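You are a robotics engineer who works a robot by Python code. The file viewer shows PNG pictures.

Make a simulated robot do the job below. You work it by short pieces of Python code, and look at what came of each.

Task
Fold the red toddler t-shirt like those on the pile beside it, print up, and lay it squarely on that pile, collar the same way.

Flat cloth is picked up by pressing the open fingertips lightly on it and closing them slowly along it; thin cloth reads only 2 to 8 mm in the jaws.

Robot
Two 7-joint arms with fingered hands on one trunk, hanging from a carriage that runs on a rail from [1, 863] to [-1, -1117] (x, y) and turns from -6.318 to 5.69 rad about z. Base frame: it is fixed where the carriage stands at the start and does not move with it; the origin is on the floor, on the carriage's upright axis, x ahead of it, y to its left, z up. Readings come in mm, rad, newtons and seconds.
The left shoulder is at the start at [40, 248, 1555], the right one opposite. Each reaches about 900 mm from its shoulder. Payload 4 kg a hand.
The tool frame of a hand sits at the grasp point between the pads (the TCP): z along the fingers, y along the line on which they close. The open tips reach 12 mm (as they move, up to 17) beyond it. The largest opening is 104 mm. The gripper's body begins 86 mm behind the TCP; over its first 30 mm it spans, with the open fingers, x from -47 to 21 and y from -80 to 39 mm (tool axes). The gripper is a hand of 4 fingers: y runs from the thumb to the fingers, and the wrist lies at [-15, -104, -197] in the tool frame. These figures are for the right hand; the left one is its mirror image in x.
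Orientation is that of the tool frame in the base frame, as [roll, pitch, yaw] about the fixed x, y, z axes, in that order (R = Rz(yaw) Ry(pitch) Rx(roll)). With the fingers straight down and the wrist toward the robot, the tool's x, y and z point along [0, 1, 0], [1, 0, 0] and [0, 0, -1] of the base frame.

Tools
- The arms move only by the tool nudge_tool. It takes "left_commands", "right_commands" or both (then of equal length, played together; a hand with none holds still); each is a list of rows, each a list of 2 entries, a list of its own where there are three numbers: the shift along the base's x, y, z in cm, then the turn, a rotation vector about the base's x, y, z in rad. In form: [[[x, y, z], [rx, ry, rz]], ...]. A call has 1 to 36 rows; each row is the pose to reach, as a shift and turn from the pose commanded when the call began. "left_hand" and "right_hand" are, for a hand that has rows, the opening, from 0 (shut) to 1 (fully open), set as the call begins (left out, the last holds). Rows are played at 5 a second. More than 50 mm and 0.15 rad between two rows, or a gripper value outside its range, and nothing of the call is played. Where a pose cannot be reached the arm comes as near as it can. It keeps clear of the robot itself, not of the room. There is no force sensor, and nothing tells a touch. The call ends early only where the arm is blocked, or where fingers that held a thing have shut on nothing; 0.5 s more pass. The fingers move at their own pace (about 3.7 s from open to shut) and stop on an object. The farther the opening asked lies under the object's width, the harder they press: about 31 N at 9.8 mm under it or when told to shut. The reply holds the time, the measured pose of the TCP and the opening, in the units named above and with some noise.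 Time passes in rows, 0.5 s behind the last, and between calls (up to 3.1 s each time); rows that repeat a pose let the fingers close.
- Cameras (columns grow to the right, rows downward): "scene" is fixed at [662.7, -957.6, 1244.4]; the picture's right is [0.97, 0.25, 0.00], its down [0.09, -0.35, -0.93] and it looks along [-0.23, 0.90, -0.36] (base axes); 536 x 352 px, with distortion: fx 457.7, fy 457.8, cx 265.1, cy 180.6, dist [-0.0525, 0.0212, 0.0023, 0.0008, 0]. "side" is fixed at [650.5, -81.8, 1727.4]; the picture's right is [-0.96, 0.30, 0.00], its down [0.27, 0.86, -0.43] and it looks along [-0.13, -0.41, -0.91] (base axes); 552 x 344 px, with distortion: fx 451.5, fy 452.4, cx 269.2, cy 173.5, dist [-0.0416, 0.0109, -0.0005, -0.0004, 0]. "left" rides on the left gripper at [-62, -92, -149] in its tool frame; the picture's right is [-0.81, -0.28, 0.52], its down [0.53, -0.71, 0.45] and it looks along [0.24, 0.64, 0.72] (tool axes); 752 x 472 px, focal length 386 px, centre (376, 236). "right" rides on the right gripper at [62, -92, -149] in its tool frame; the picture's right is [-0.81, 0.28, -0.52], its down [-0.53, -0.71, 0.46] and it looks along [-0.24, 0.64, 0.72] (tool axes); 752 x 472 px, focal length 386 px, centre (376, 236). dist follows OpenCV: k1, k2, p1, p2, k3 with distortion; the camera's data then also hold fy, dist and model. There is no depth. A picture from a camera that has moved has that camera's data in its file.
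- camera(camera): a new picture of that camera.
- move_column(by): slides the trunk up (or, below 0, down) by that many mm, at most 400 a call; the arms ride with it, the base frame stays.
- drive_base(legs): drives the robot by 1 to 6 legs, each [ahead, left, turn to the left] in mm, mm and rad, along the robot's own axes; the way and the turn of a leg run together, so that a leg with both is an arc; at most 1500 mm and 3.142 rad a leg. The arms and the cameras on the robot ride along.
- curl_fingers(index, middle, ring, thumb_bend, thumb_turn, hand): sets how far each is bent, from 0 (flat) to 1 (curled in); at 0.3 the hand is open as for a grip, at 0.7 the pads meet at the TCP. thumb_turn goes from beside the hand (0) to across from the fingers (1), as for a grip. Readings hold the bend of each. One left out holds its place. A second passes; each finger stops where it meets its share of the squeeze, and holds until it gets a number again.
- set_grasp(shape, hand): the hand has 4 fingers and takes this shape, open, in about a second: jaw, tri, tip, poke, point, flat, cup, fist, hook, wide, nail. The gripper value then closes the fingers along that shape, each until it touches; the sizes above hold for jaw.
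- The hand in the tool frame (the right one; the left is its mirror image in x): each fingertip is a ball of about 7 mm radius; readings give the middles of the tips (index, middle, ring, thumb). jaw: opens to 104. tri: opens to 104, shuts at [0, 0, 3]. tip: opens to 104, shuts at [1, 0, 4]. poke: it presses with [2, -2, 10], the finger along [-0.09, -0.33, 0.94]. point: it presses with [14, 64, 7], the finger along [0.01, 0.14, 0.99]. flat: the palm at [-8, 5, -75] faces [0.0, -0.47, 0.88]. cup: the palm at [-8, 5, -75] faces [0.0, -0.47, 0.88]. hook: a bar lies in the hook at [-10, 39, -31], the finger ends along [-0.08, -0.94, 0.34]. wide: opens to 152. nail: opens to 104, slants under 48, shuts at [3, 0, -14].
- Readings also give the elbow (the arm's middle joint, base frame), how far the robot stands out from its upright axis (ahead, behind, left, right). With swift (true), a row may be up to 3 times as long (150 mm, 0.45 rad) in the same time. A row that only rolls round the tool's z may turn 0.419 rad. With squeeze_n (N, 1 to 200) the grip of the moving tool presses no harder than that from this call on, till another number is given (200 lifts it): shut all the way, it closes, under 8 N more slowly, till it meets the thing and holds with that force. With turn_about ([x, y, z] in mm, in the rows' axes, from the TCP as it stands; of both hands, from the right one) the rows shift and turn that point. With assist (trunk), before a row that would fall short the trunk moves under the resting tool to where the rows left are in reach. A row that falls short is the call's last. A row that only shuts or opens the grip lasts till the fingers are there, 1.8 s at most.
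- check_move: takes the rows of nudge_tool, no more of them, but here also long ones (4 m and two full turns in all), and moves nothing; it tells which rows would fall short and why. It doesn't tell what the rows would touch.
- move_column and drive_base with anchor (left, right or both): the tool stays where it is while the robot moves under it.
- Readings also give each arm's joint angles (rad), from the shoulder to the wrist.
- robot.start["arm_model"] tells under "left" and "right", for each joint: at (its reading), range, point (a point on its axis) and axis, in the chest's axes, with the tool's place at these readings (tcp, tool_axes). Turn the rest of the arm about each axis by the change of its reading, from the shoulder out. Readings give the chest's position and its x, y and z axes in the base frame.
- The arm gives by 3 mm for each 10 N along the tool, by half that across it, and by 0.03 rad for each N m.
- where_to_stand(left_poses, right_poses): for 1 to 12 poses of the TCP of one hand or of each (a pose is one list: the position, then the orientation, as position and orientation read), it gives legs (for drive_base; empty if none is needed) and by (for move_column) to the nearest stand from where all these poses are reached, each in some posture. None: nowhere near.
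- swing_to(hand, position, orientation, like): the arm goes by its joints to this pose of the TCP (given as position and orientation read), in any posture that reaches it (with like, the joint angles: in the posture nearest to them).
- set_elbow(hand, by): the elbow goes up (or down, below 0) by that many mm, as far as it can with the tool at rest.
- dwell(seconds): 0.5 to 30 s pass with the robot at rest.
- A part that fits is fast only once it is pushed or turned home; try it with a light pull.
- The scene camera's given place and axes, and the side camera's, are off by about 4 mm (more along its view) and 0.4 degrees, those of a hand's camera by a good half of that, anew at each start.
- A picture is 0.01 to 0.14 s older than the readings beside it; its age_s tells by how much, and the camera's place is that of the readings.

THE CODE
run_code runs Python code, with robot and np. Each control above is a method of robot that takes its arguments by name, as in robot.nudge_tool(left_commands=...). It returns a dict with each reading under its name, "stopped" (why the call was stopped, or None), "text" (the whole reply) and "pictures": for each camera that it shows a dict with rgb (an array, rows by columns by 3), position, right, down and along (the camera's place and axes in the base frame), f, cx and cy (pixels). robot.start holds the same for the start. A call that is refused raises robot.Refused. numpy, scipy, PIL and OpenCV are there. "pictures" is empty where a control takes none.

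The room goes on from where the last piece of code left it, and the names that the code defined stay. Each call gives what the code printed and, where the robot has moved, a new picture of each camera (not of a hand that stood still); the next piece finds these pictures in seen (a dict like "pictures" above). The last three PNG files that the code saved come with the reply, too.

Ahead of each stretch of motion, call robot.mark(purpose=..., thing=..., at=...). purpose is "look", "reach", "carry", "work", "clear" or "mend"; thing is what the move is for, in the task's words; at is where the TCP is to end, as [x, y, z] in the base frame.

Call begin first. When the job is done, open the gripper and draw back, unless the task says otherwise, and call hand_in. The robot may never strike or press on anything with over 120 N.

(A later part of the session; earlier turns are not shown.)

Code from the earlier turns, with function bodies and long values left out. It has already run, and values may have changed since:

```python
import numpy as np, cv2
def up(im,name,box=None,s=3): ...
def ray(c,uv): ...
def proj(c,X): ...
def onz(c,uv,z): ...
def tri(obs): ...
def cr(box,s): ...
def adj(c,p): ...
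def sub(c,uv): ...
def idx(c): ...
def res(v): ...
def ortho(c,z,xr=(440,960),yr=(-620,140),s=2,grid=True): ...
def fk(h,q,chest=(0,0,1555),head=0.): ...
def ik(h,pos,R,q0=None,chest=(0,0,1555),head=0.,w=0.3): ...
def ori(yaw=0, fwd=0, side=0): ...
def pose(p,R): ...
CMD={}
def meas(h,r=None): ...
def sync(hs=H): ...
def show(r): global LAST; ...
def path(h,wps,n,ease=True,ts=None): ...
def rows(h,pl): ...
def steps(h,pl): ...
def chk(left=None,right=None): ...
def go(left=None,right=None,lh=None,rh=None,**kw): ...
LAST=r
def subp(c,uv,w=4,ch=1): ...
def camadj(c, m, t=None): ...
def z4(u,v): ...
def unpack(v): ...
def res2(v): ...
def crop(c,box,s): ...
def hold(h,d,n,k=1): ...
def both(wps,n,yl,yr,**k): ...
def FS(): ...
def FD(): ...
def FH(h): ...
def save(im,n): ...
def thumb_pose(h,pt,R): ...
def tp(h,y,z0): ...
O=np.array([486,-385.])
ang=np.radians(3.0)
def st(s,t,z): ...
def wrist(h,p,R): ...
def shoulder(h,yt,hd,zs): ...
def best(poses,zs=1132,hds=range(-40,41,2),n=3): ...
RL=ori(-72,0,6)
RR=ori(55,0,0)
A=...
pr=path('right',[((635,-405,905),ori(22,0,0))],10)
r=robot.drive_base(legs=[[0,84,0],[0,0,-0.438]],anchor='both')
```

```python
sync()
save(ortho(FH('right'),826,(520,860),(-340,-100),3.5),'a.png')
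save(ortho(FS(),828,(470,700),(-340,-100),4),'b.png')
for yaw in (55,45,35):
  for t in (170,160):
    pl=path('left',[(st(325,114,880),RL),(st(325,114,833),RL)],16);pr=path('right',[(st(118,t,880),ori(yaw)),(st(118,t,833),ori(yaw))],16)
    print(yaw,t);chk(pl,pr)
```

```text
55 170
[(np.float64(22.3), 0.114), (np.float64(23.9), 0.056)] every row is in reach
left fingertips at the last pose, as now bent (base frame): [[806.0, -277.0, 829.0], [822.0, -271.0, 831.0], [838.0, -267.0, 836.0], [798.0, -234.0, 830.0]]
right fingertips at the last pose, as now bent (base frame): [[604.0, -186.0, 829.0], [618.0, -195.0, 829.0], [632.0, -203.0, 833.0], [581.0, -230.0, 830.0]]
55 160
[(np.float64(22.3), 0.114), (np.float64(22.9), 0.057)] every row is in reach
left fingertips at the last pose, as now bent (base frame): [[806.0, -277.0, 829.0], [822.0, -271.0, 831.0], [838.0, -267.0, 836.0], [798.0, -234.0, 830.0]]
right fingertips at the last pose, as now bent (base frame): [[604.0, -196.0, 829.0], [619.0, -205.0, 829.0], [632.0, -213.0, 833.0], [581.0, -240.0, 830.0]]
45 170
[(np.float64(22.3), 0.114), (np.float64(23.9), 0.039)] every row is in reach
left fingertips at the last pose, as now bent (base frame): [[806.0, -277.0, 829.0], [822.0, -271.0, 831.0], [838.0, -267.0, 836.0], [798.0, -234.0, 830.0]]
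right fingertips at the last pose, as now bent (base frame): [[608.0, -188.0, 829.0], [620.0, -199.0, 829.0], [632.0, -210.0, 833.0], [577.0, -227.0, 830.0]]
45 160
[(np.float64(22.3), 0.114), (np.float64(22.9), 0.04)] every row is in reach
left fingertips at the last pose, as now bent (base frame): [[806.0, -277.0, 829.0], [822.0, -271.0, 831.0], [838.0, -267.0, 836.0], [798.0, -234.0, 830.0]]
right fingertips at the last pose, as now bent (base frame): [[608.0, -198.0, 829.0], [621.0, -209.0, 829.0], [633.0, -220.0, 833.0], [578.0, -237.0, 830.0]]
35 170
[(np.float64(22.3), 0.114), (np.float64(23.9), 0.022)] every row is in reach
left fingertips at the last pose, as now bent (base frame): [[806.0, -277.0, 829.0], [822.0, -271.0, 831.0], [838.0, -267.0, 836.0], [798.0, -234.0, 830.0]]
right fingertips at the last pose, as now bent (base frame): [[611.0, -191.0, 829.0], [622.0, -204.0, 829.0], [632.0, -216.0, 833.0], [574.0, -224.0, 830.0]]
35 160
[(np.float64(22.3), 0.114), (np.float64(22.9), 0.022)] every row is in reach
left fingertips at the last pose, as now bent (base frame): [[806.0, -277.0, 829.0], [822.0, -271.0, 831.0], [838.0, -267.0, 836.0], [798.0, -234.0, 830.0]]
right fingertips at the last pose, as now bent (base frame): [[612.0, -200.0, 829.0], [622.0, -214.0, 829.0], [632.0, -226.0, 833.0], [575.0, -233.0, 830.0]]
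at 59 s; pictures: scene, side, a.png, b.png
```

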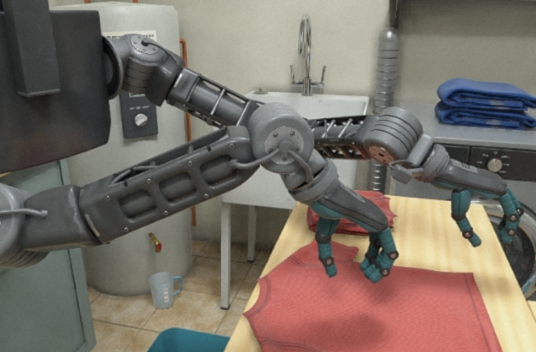

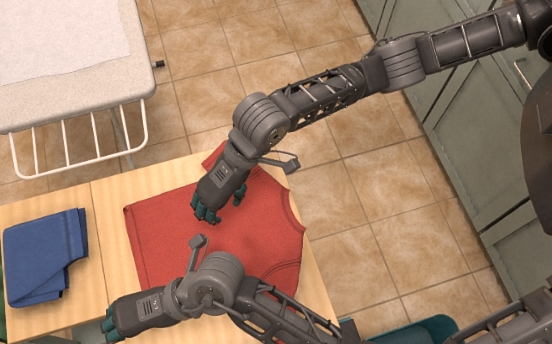

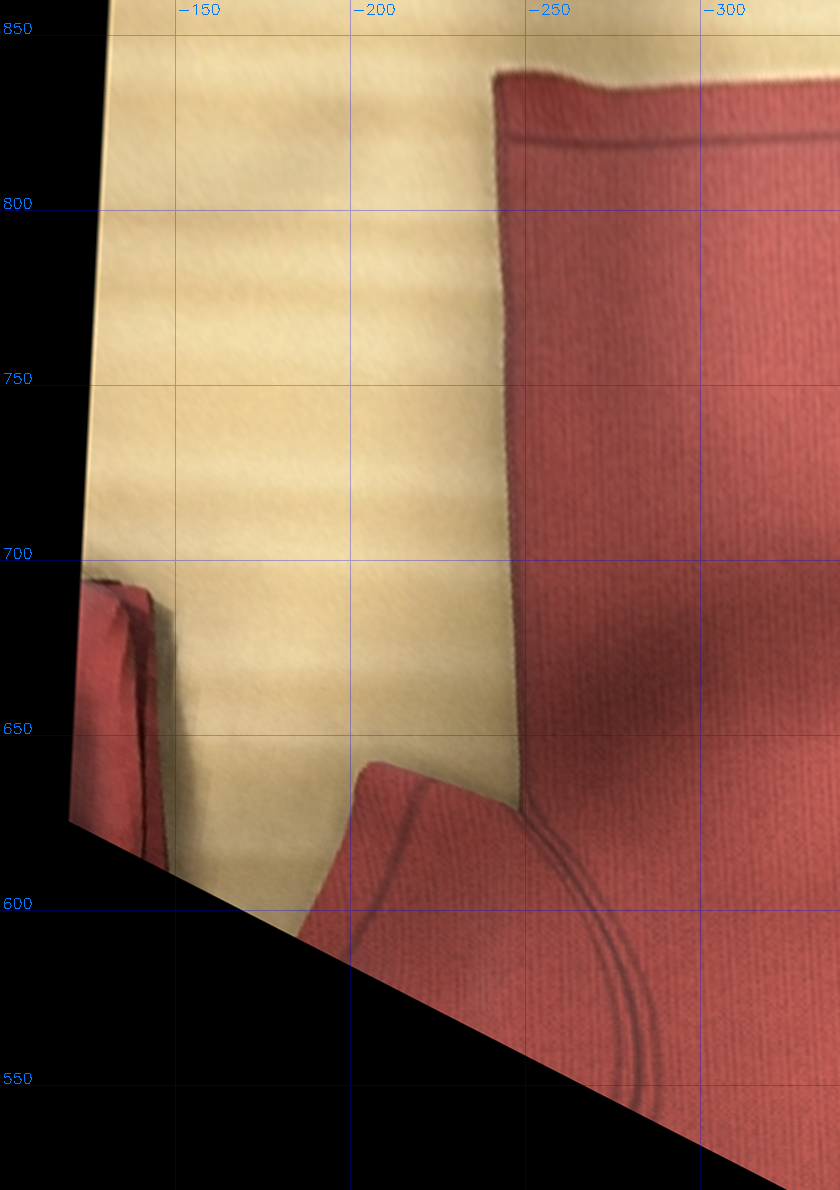

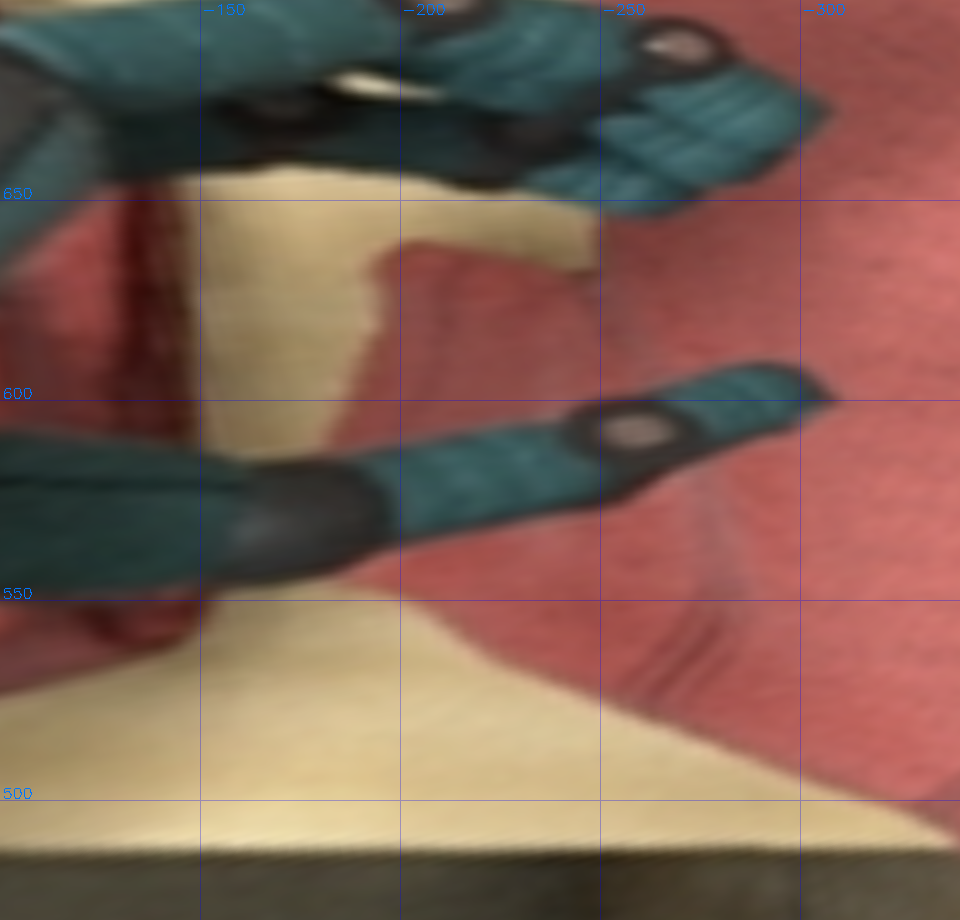

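```python
pl=path('left',[(st(327,113,868),RL)],14);pr=path('right',[((595,-250,895),ori(48)),((582,-212,868),RR)],14)
chk(pl,pr)
r=go(pl,pr)
def tipsw(h):
    p,R=meas(h);return np.array([p+R@np.array(t) for t in LAST[h+'_fingertips']])
def omark(h,z=825,half=70,s=5,c=None):
    p,R=meas(h);xr=(int(p[0])-half,int(p[0])+half);yr=(int(p[1])-half,int(p[1])+half)
    im=ortho(c or FH(h),z,xr,yr,s)
    for X in tipsw(h): cv2.circle(im,(int((yr[1]-X[1])*s),int((xr[1]-X[0])*s)),7*s,(255,255,0),1)
    return im
```

```text
[(np.float64(4.6), 0.116), (np.float64(18.2), 0.054)] every row is in reach
left fingertips at the last pose, as now bent (base frame): [[808.0, -277.0, 864.0], [824.0, -272.0, 866.0], [840.0, -268.0, 871.0], [800.0, -235.0, 865.0]]
right fingertips at the last pose, as now bent (base frame): [[591.0, -189.0, 864.0], [605.0, -198.0, 864.0], [619.0, -206.0, 868.0], [568.0, -233.0, 865.0]]
t 62.7 stopped None base [-1.5, -268.3, -0.433] chest z 1129.6
  left [ 805.9 -255.5  868.1] dev [-0.7 -0.5  0.1] [-0.004 -0.002  0.002] gap 29.3 tips [[-5.8, 21.1, 2.8], [10.9, 20.9, 3.2], [28.1, 21.2, 0.7], [0.1, -21.4, 3.3]] bend [0.59, 0.59, 0.59, 0.58, 1.0] 
     elbow [447.0, -15.0, 1029.9] q [1.122, 0.611, -0.738, 0.873, 1.326, -1.196, -0.85]
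  right [ 581.7 -211.8  868.3] dev [-0.3  0.2  0.3] [-0.002 -0.001 -0.002] gap 35.7 tips [[5.7, 23.4, 4.0], [-11.3, 25.5, 4.1], [-26.6, 26.4, -0.1], [0.7, -25.5, 3.3]] bend [0.57, 0.56, 0.56, 0.56, 1.0] 
     elbow [254.1, -521.1, 1081.0] q [1.401, -0.3, -1.52, 0.874, 1.545, -0.916, -0.274]
at 63 s; pictures: scene, right, left, side
```

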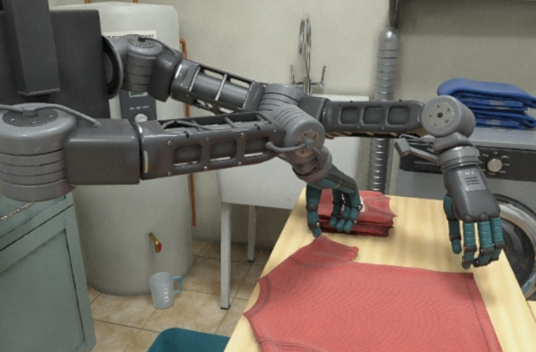

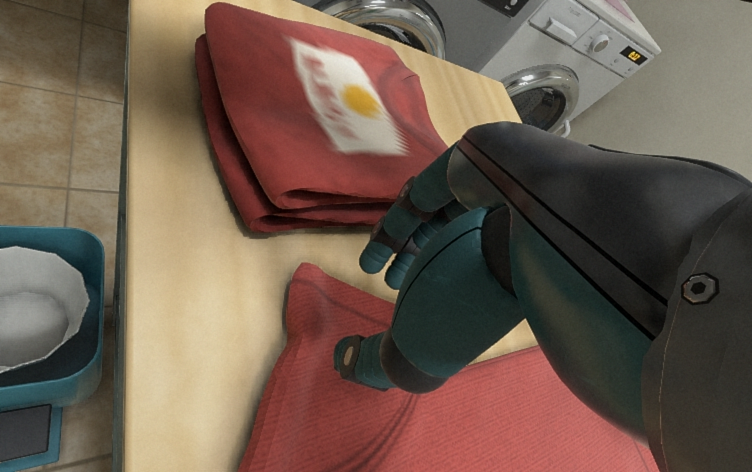

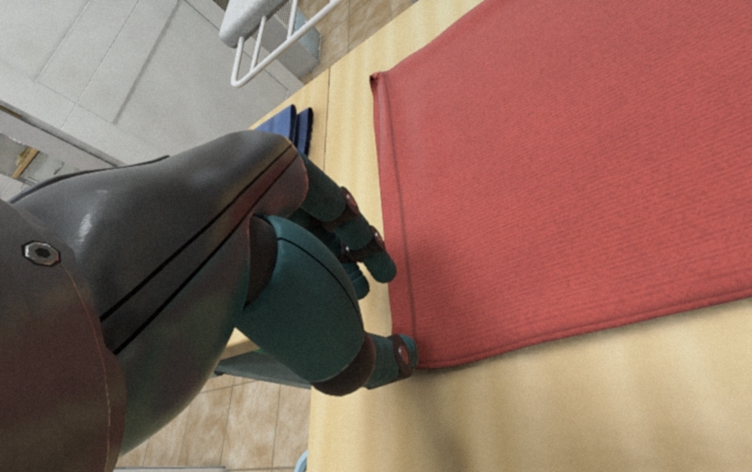

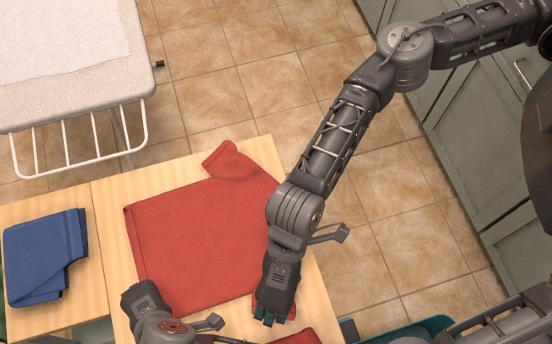

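```python
save(np.hstack([omark('left',824),omark('right',828)]),'a.png')
```

```text
at 63 s; pictures: a.png
```

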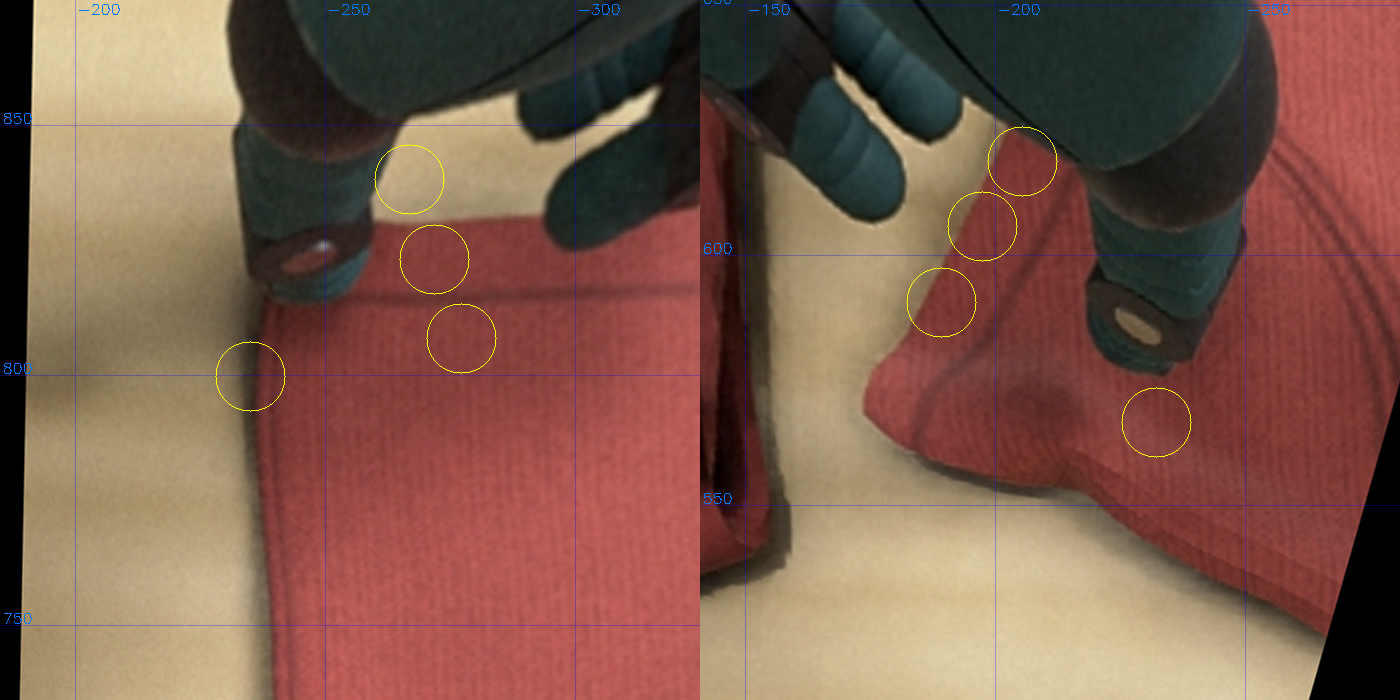

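```python
pl=path('left',[((806.6,-256,832.5),RL)],6);pr=path('right',[((582.5,-212,833.5),RR)],6)
r=go(pl,pr)
```

```text
t 64.5 stopped None base [-1.5, -268.4, -0.433] chest z 1129.6
  left [ 806.8 -256.4  833. ] dev [ 0.2 -0.4  0.5] [-0.003 -0.001  0.001] gap 29.3 tips [[-5.8, 21.1, 2.8], [10.9, 20.9, 3.2], [28.1, 21.2, 0.7], [0.1, -21.4, 3.3]] bend [0.59, 0.59, 0.59, 0.58, 1.0] 
     elbow [444.0, -20.8, 1018.0] q [1.084, 0.583, -0.733, 0.824, 1.323, -1.147, -0.895]
  right [ 582.5 -211.9  834.5] dev [0.  0.1 1. ] [-0.002 -0.001 -0.002] gap 35.7 tips [[5.7, 23.4, 4.0], [-11.0, 24.9, 3.8], [-26.6, 26.4, -0.1], [-0.1, -26.7, 2.6]] bend [0.57, 0.57, 0.56, 0.56, 1.0] 
     elbow [251.0, -514.0, 1062.1] q [1.34, -0.314, -1.534, 0.833, 1.52, -0.88, -0.311]
at 65 s; pictures: scene, right, left, side
```

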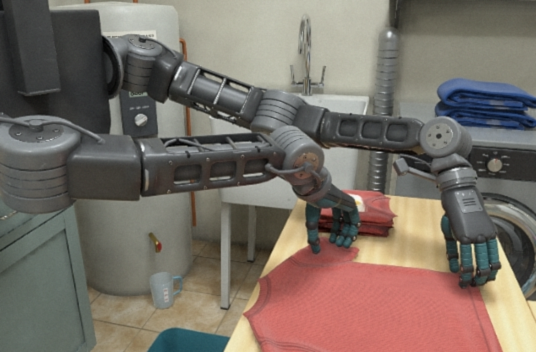

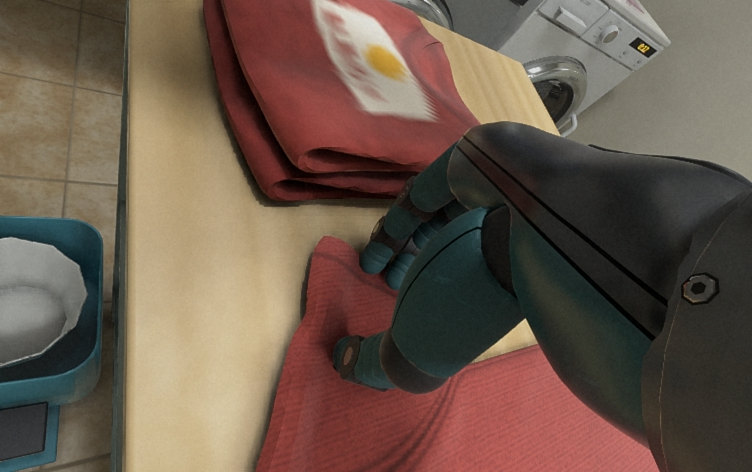

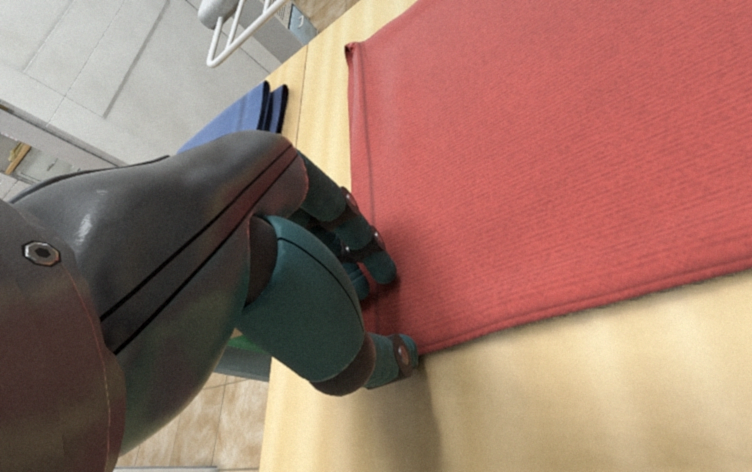

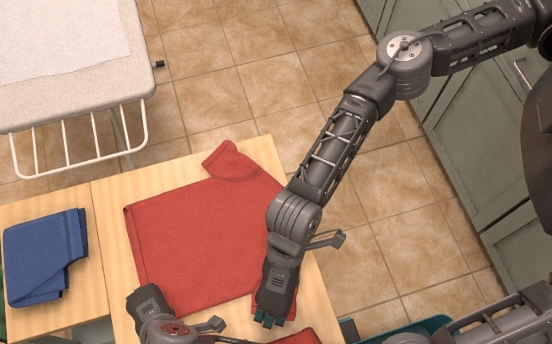

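```python
def pinch(h,sign,dist,dz,k,n=8):
    p,R=CMD[h];d=R[:,1].copy();d[2]=0;d=d/np.linalg.norm(d)*sign*dist
    return [(p+d*min(1,(i+1)/k)+np.array([0,0,dz]),R) for i in range(n)]
r=go(pinch('left',1,14,-1.5,5),pinch('right',-1,15,-0.5,6),0,0)
save(np.hstack([crop(seen['left'],(280,220,500,400),3.5),crop(seen['right'],(260,220,480,400),3.5)]),'a.png')
```

```text
t 66.7 stopped None base [-1.5, -268.4, -0.433] chest z 1129.6
  left [ 811.9 -269.3  832.6] dev [1.  0.  1.6] [0.002 0.    0.002] gap 0.0 tips [[-5.8, 2.1, 3.8], [10.9, -3.5, 0.2], [27.6, -0.2, -0.4], [0.8, -3.7, 0.3]] bend [0.7, 0.74, 0.72, 0.69, 1.0] 
     elbow [447.1, -38.1, 1022.9] q [1.115, 0.538, -0.744, 0.757, 1.307, -1.14, -0.908]
  right [ 575.2 -224.2  834.9] dev [1.3 0.1 1.9] [ 0.    -0.003  0.   ] gap 0.0 tips [[8.2, 0.5, 3.5], [-12.5, 3.3, 5.0], [-26.8, -0.4, -1.1], [-1.0, -9.4, 2.2]] bend [0.71, 0.71, 0.72, 0.69, 1.0] 
     elbow [249.9, -536.1, 1060.8] q [1.34, -0.248, -1.539, 0.932, 1.499, -0.878, -0.269]
at 67 s; pictures: scene, right, left, side, a.png
```

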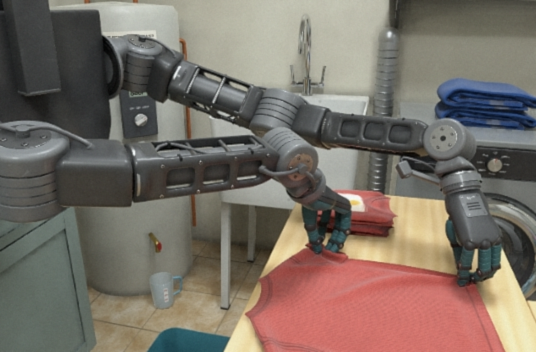

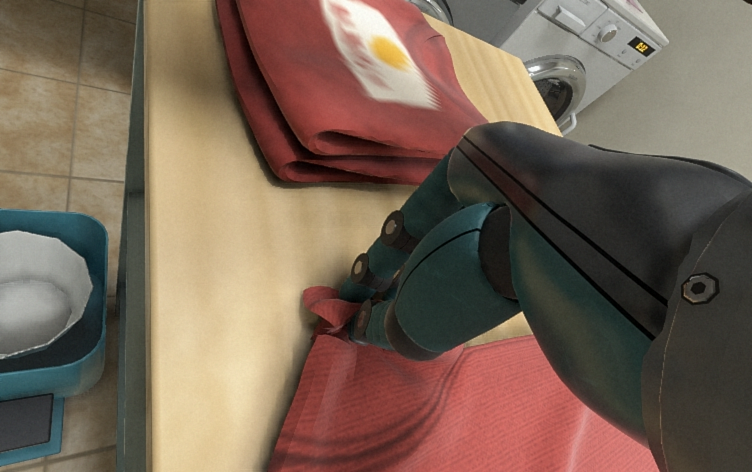

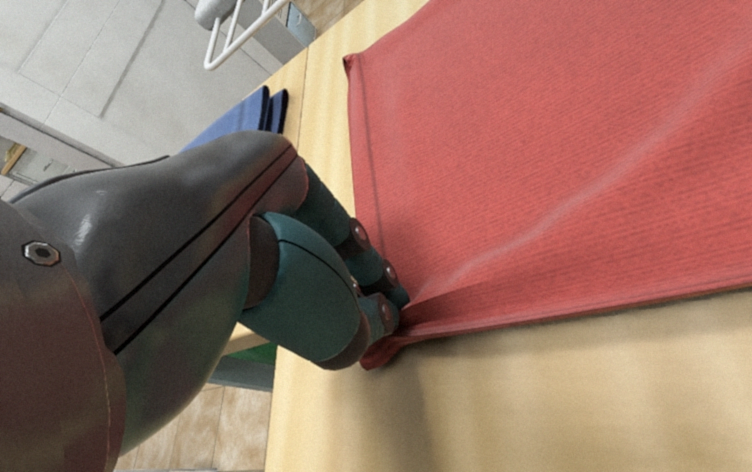

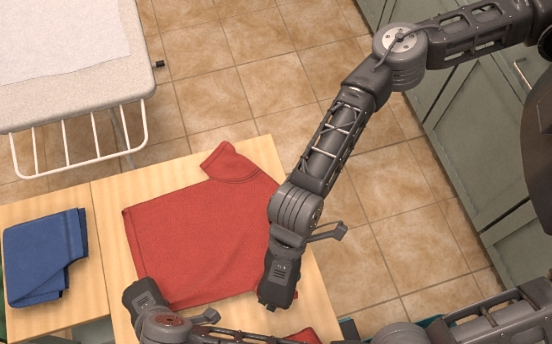

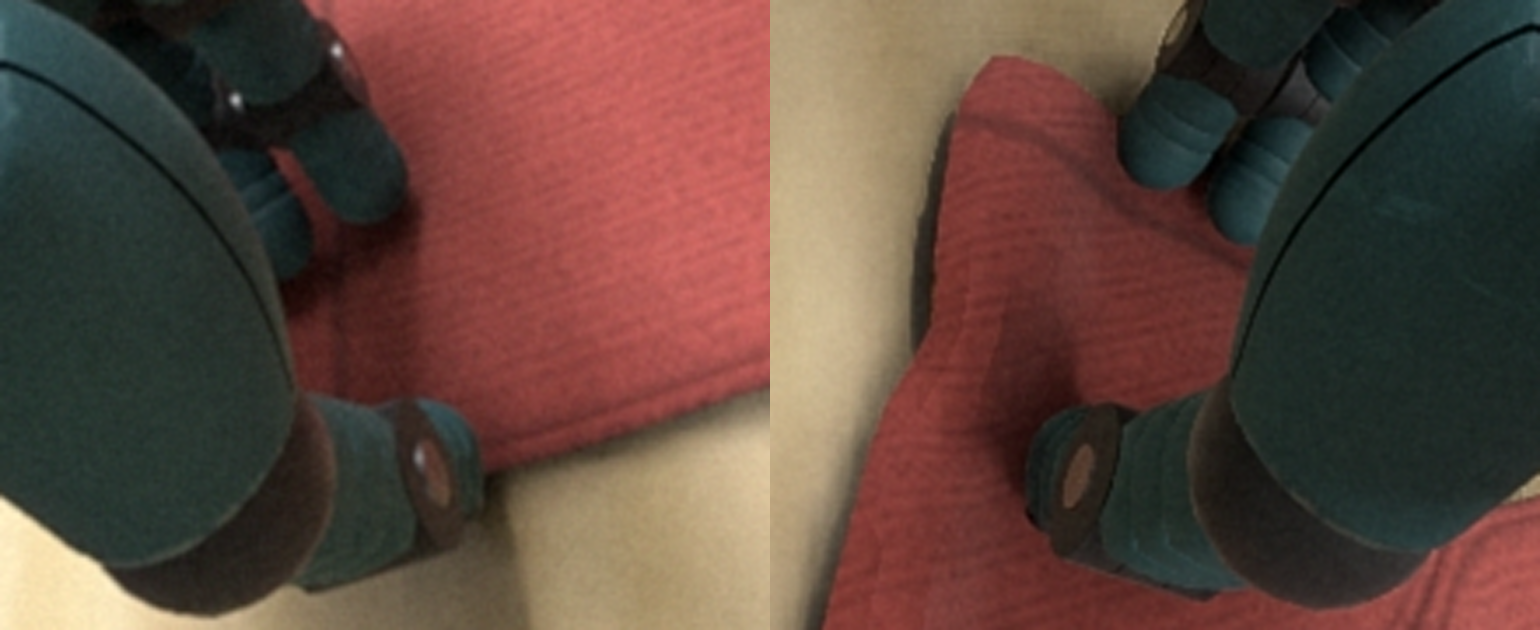

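```python
save(np.hstack([crop(seen['left'],(300,240,500,400),4),crop(seen['right'],(260,240,460,400),4)]),'a.png')
save(ortho(FD(),825,(440,880),(-620,-120),2.6),'b.png')
save(crop(seen['scene'],(260,210,536,330),5.5),'c.png')
```

```text
at 67 s; pictures: a.png, b.png, c.png
```

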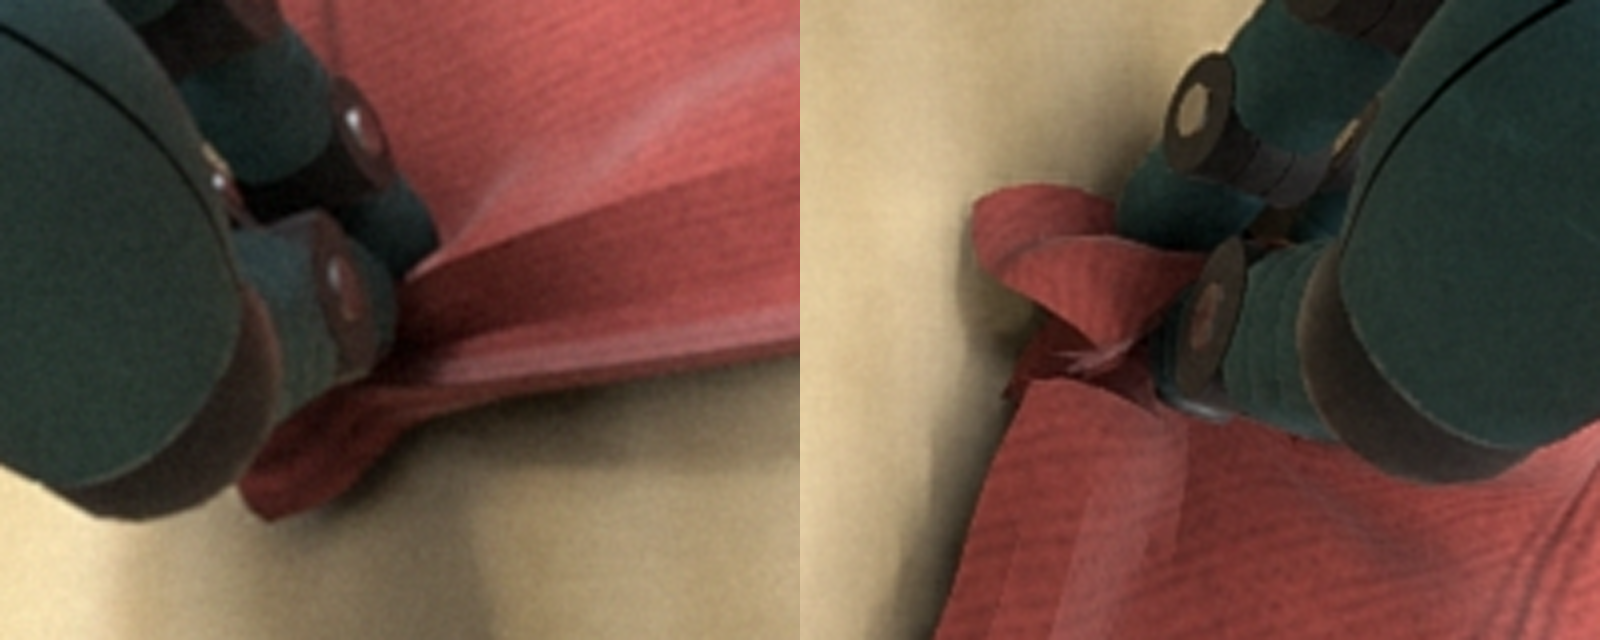

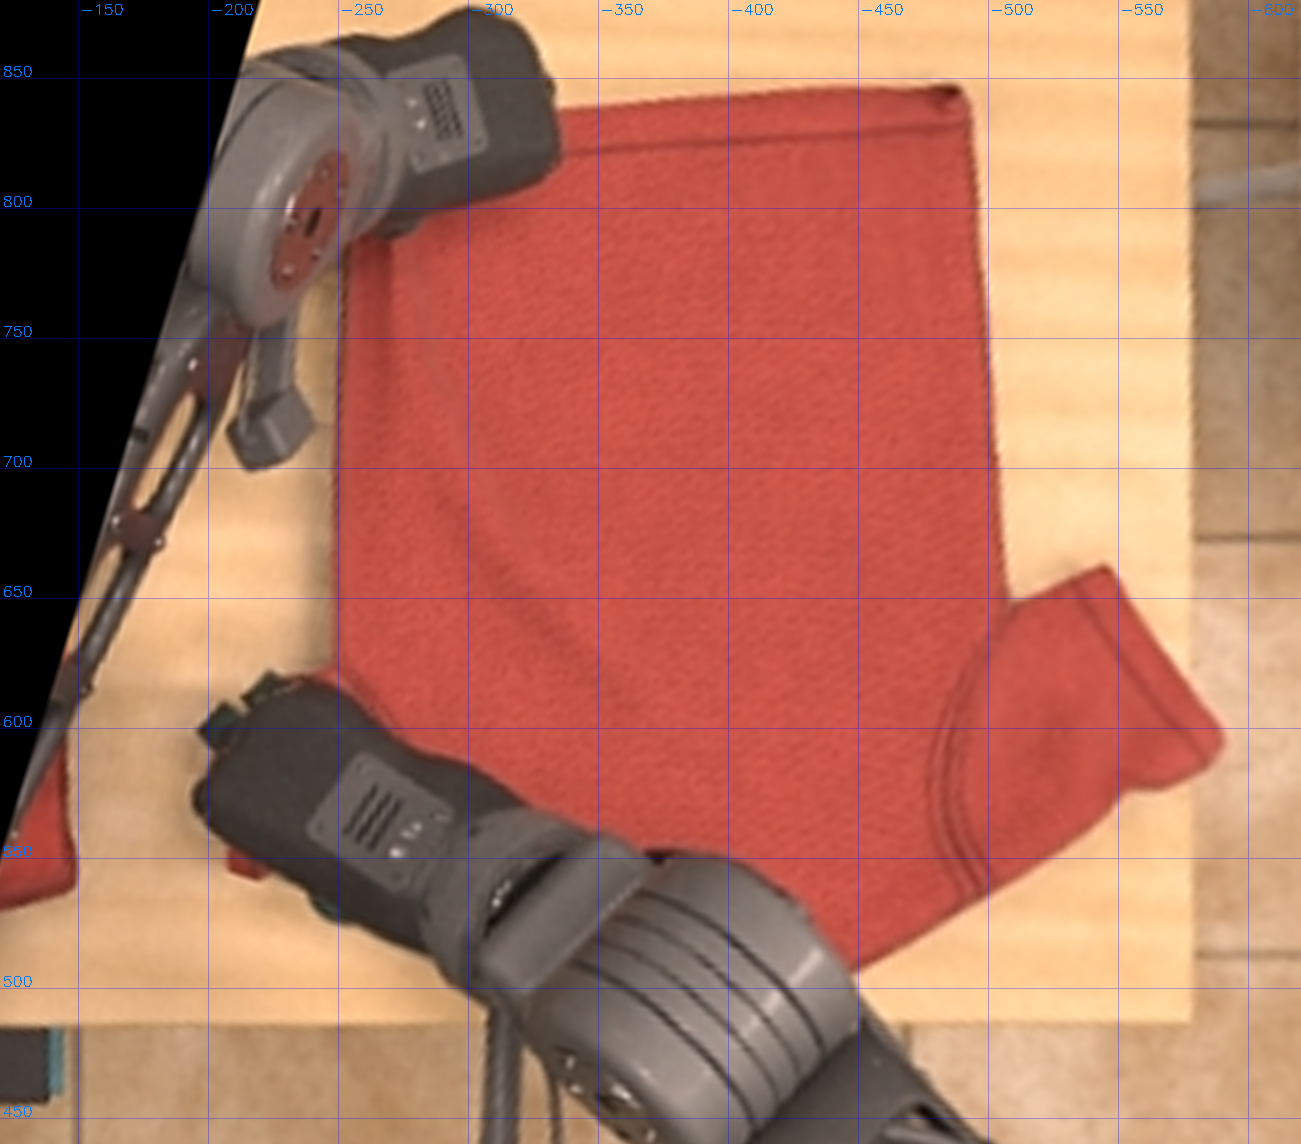

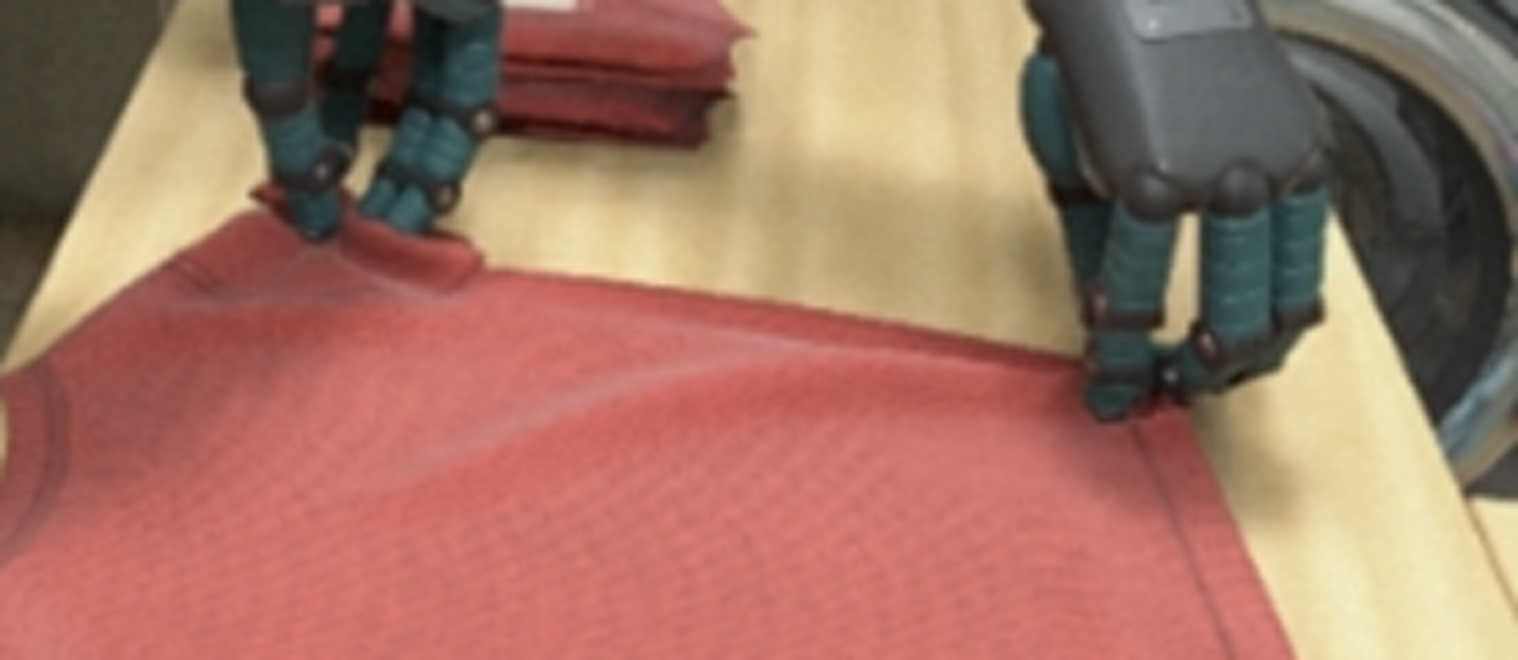

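```python
O=np.array([488.5,-385.5]);ang=np.radians(4.2)
def ts_(p): d=np.array(p[:2])-O;return np.array([d[0]*np.cos(ang)+d[1]*np.sin(ang),-d[0]*np.sin(ang)+d[1]*np.cos(ang)])
print(ts_(meas('left')[0]),ts_(meas('right')[0]))
robot.mark(purpose='work',thing='red t-shirt: fold the left side onto its back',at=list(st(100,0,848)))
pl=path('left',[(st(329,88,850),RL),(st(329,76,872),RL)],7,ts=[0,1,2]);pr=path('right',[(st(99,145,865),RR),(st(100,105,902),ori(55,4))],7,ts=[0,1,2])
chk(pl,pr)
r=go(pl,pr)
```

```text
[331.04178044  92.2027093 ] [ 98.28048637 154.51707349]
[(np.float64(8.3), 0.0), (np.float64(17.5), 0.024)] every row is in reach
left fingertips at the last pose, as now bent (base frame): [[806.0, -290.0, 868.0], [820.0, -279.0, 873.0], [837.0, -278.0, 875.0], [811.0, -284.0, 873.0]]
right fingertips at the last pose, as now bent (base frame): [[575.0, -269.0, 898.0], [592.0, -278.0, 897.0], [603.0, -289.0, 902.0], [576.0, -283.0, 898.0]]
t 68.7 stopped None base [-1.5, -268.3, -0.433] chest z 1128.8
  left [ 811.1 -285.8  872.1] dev [ 0.  -0.2  0.1] [0.003 0.003 0.002] gap 0.0 tips [[-6.6, 2.4, 5.2], [11.1, -4.6, 1.6], [27.6, -0.2, -0.4], [0.9, -2.0, 0.3]] bend [0.7, 0.73, 0.72, 0.72, 1.0] 
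     elbow [452.8, -45.1, 1038.0] q [1.178, 0.522, -0.749, 0.775, 1.283, -1.194, -0.848]
  right [ 580.5 -273.7  902. ] dev [-0.  -0.2  0. ] [-0.004  0.003 -0.002] gap 0.0 tips [[6.8, 1.1, 3.7], [-10.8, 2.8, 4.8], [-26.8, -0.4, -1.1], [-2.1, -9.3, 3.2]] bend [0.7, 0.7, 0.72, 0.7, 1.0] 
     elbow [245.0, -591.9, 1085.2] q [1.424, -0.08, -1.464, 1.1, 1.566, -0.92, -0.279]
at 69 s; pictures: scene, right, left, side
```

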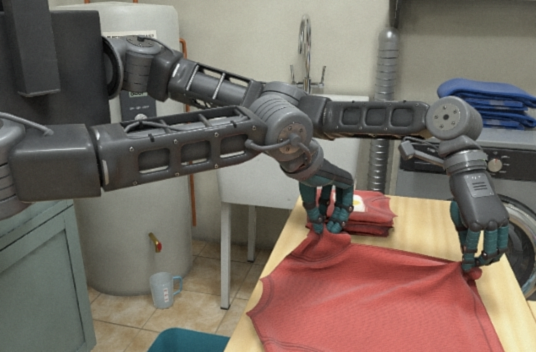

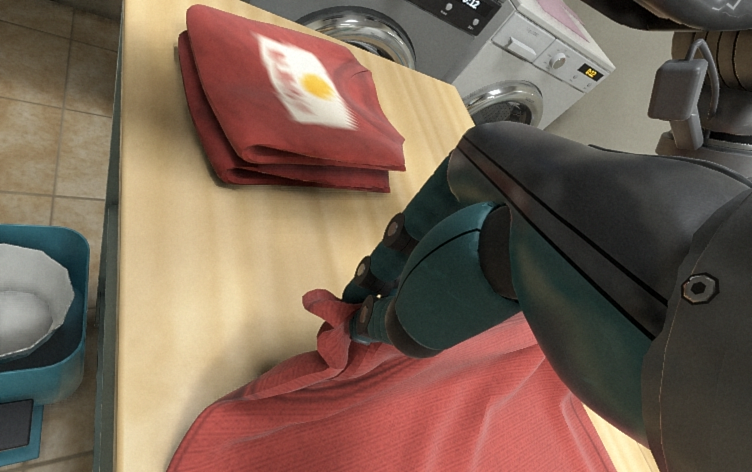

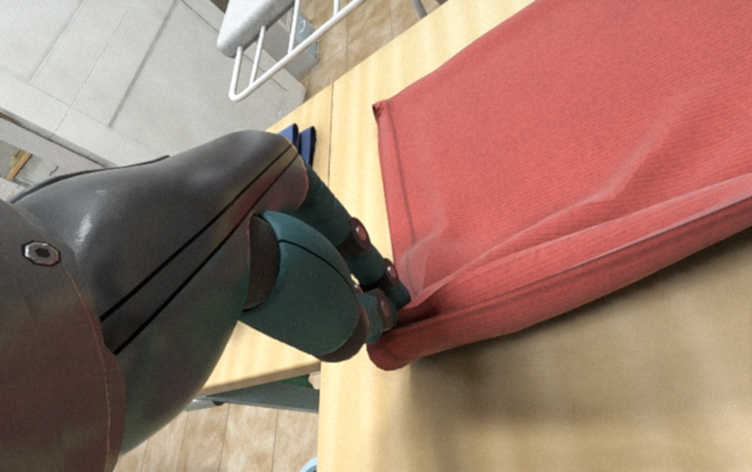

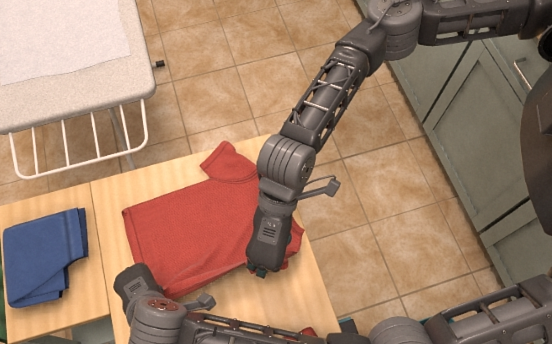

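```python
save(crop(seen['left'],(330,160,752,420),3.5),'a.png')
save(ortho(FD(),825,(440,880),(-620,-120),2.6),'b.png')
save(crop(seen['scene'],(240,200,536,352),5),'c.png')
```

```text
at 69 s; pictures: a.png, b.png, c.png
```

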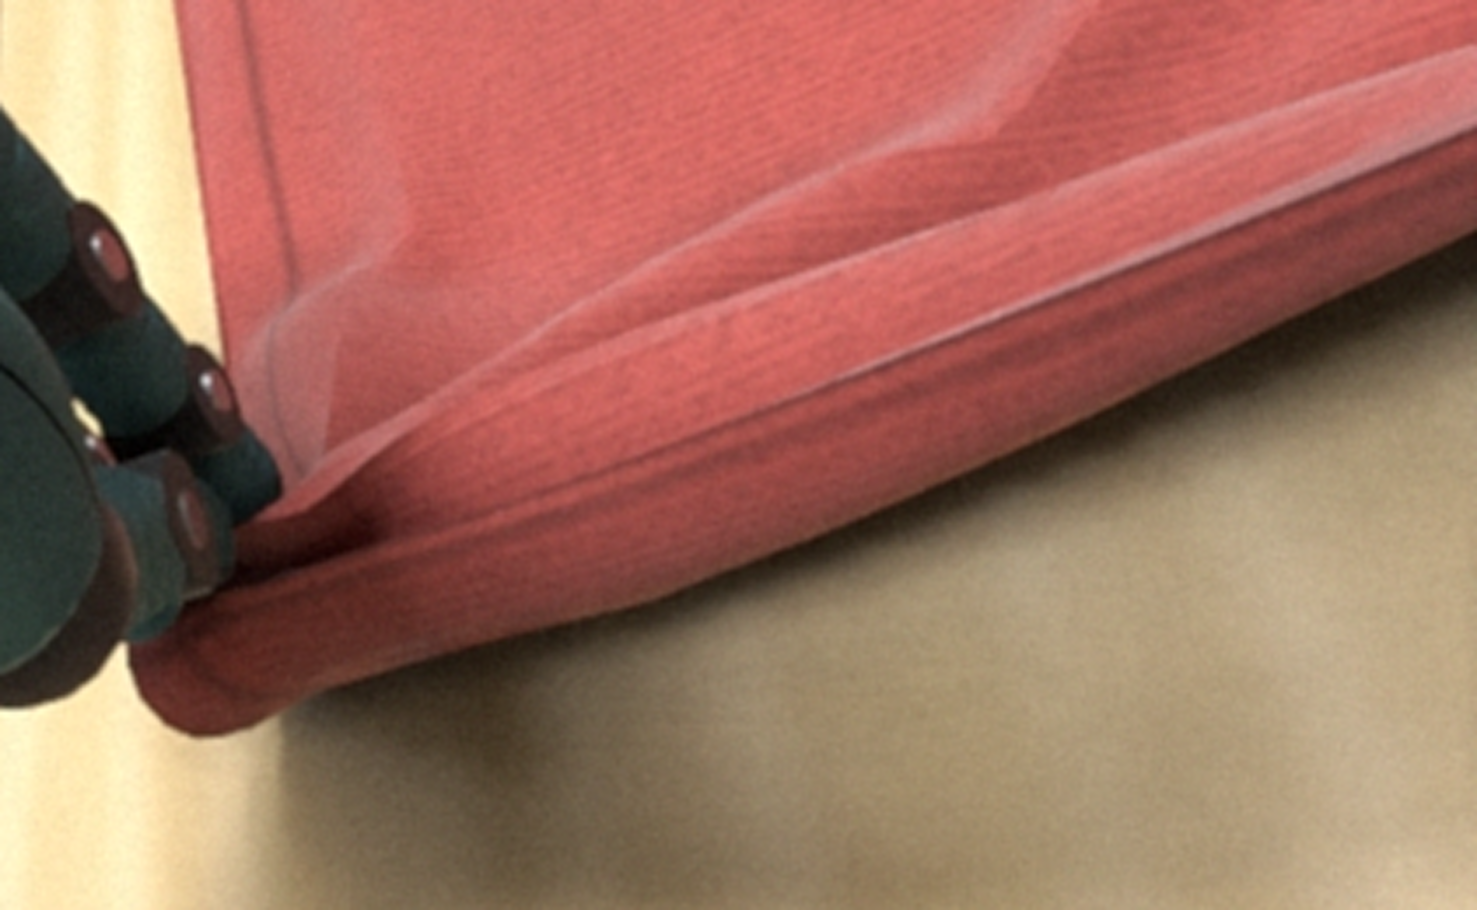

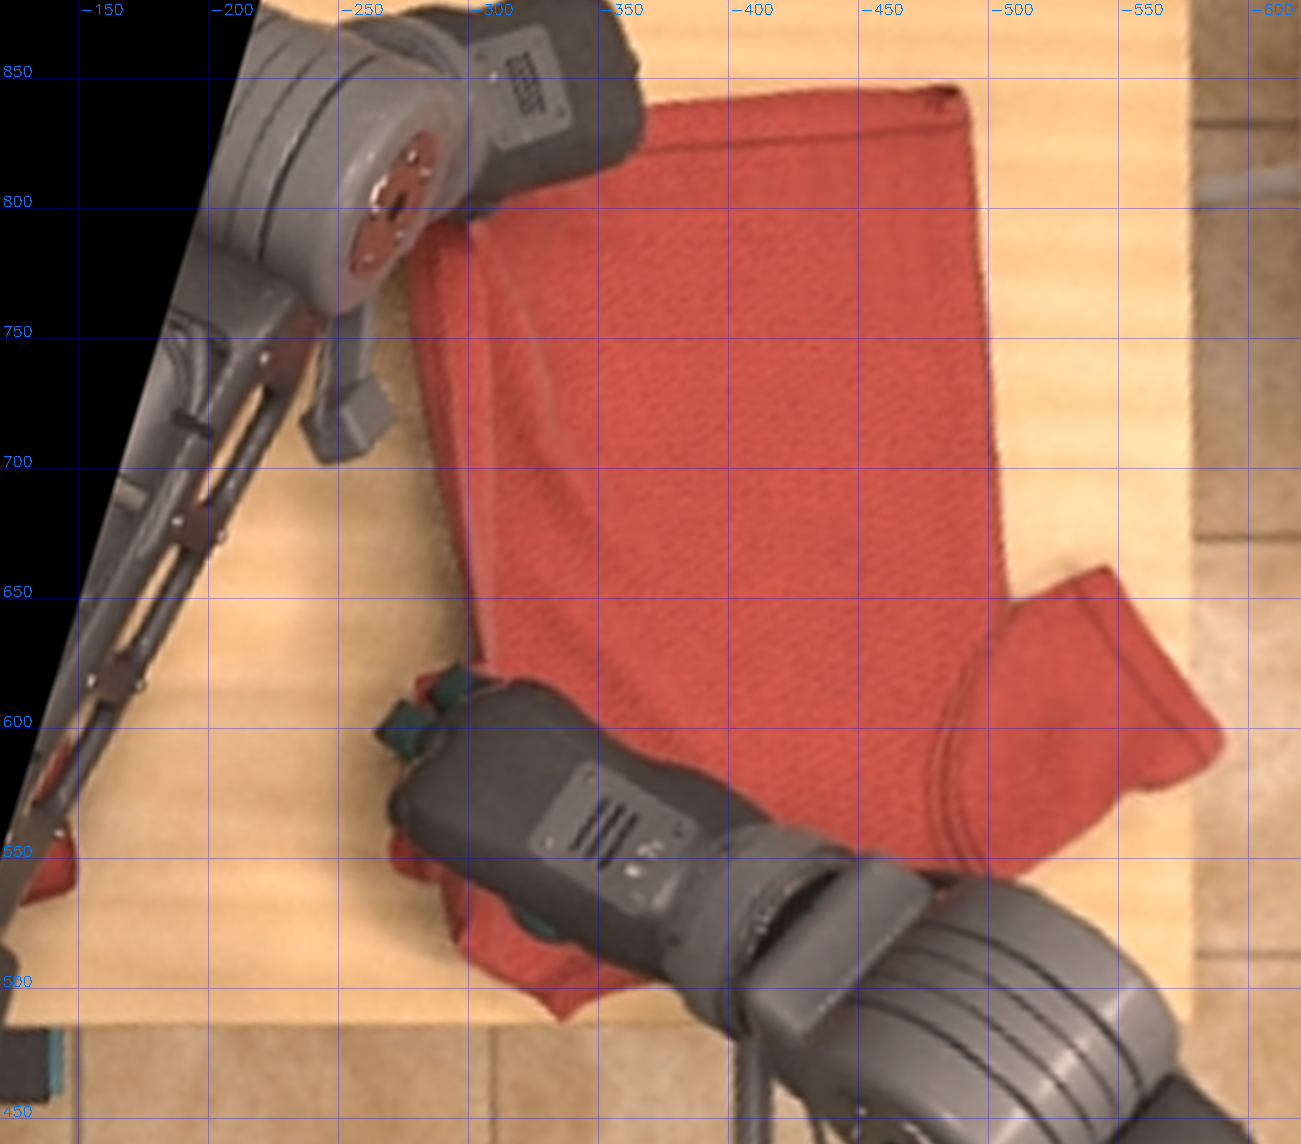

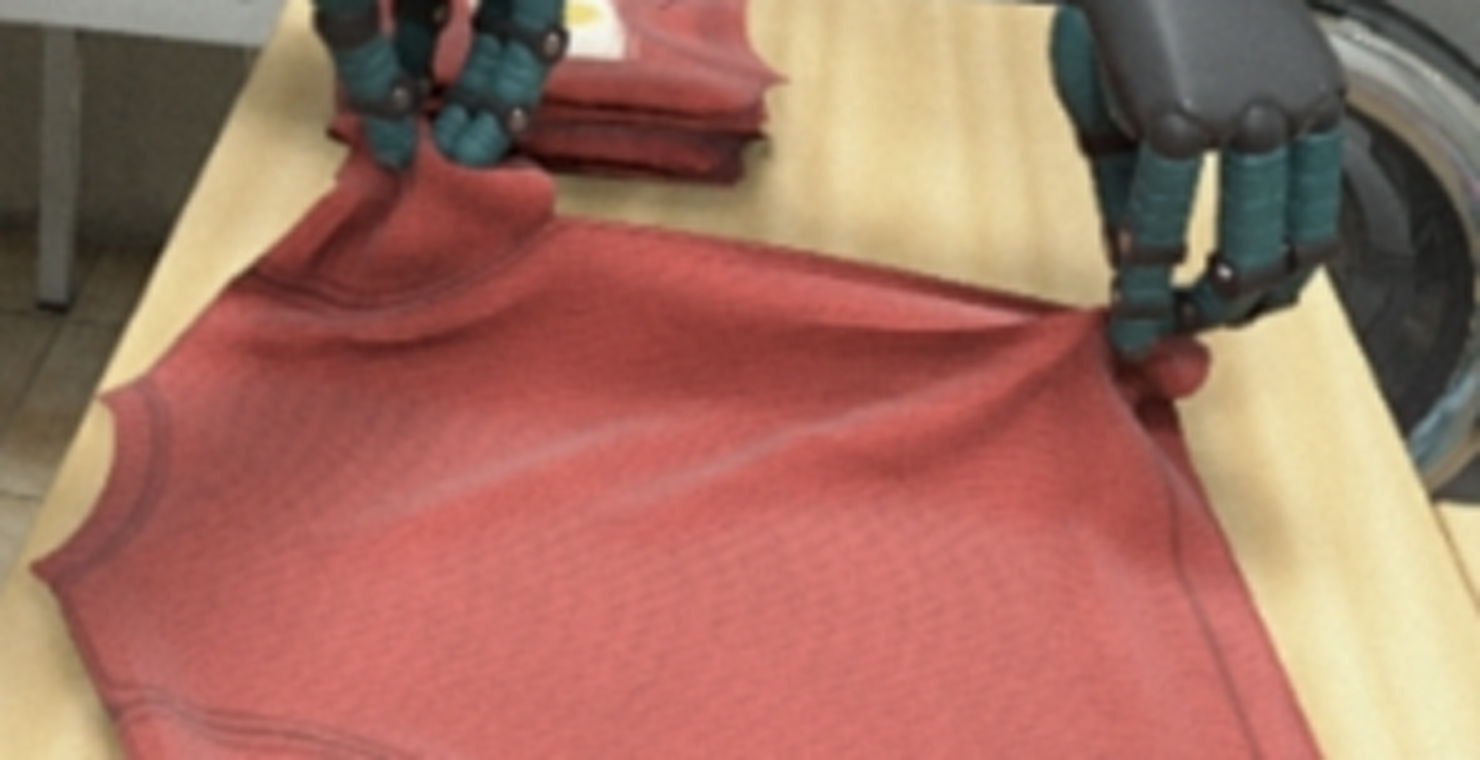

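```python
RL2=ori(-72,0,14)
pl=path('left',[(st(329,50,874),ori(-72,0,10)),(st(329,20,852),RL2)],10,ts=[0,1,2]);pr=path('right',[(st(100,55,902),ori(58,12)),(st(100,8,856),ori(62,20))],10,ts=[0,1,2])
chk(pl,pr)
r=go(pl,pr)
```

```text
[(np.float64(8.7), 0.018), (np.float64(15.8), 0.039)] every row is in reach
left fingertips at the last pose, as now bent (base frame): [[810.0, -347.0, 847.0], [824.0, -335.0, 853.0], [841.0, -334.0, 859.0], [816.0, -341.0, 853.0]]
right fingertips at the last pose, as now bent (base frame): [[582.0, -365.0, 853.0], [599.0, -371.0, 852.0], [611.0, -383.0, 856.0], [586.0, -378.0, 850.0]]
t 71.2 stopped None base [-1.5, -268.4, -0.433] chest z 1128.8
  left [ 814.9 -341.9  851.6] dev [-0.3 -0.4 -0.4] [0.001 0.003 0.   ] gap 0.0 tips [[-6.6, 2.4, 5.2], [11.1, -4.6, 1.6], [27.6, -0.2, -0.4], [0.7, 0.2, 0.4]] bend [0.7, 0.73, 0.72, 0.72, 1.0] 
     elbow [448.9, -72.0, 1027.1] q [1.157, 0.44, -0.81, 0.801, 1.15, -1.042, -0.785]
  right [ 587.7 -370.6  855.5] dev [ 0.1 -0.4 -0.5] [-0.001 -0.002 -0.002] gap 0.0 tips [[6.8, 1.1, 3.7], [-11.4, 3.2, 5.6], [-26.8, -0.4, -1.1], [-2.1, -9.3, 3.2]] bend [0.7, 0.7, 0.72, 0.7, 1.0] 
     elbow [198.0, -661.0, 1013.9] q [1.183, 0.171, -1.299, 1.136, 1.848, -0.815, -0.888]
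at 71 s; pictures: scene, right, left, side
```

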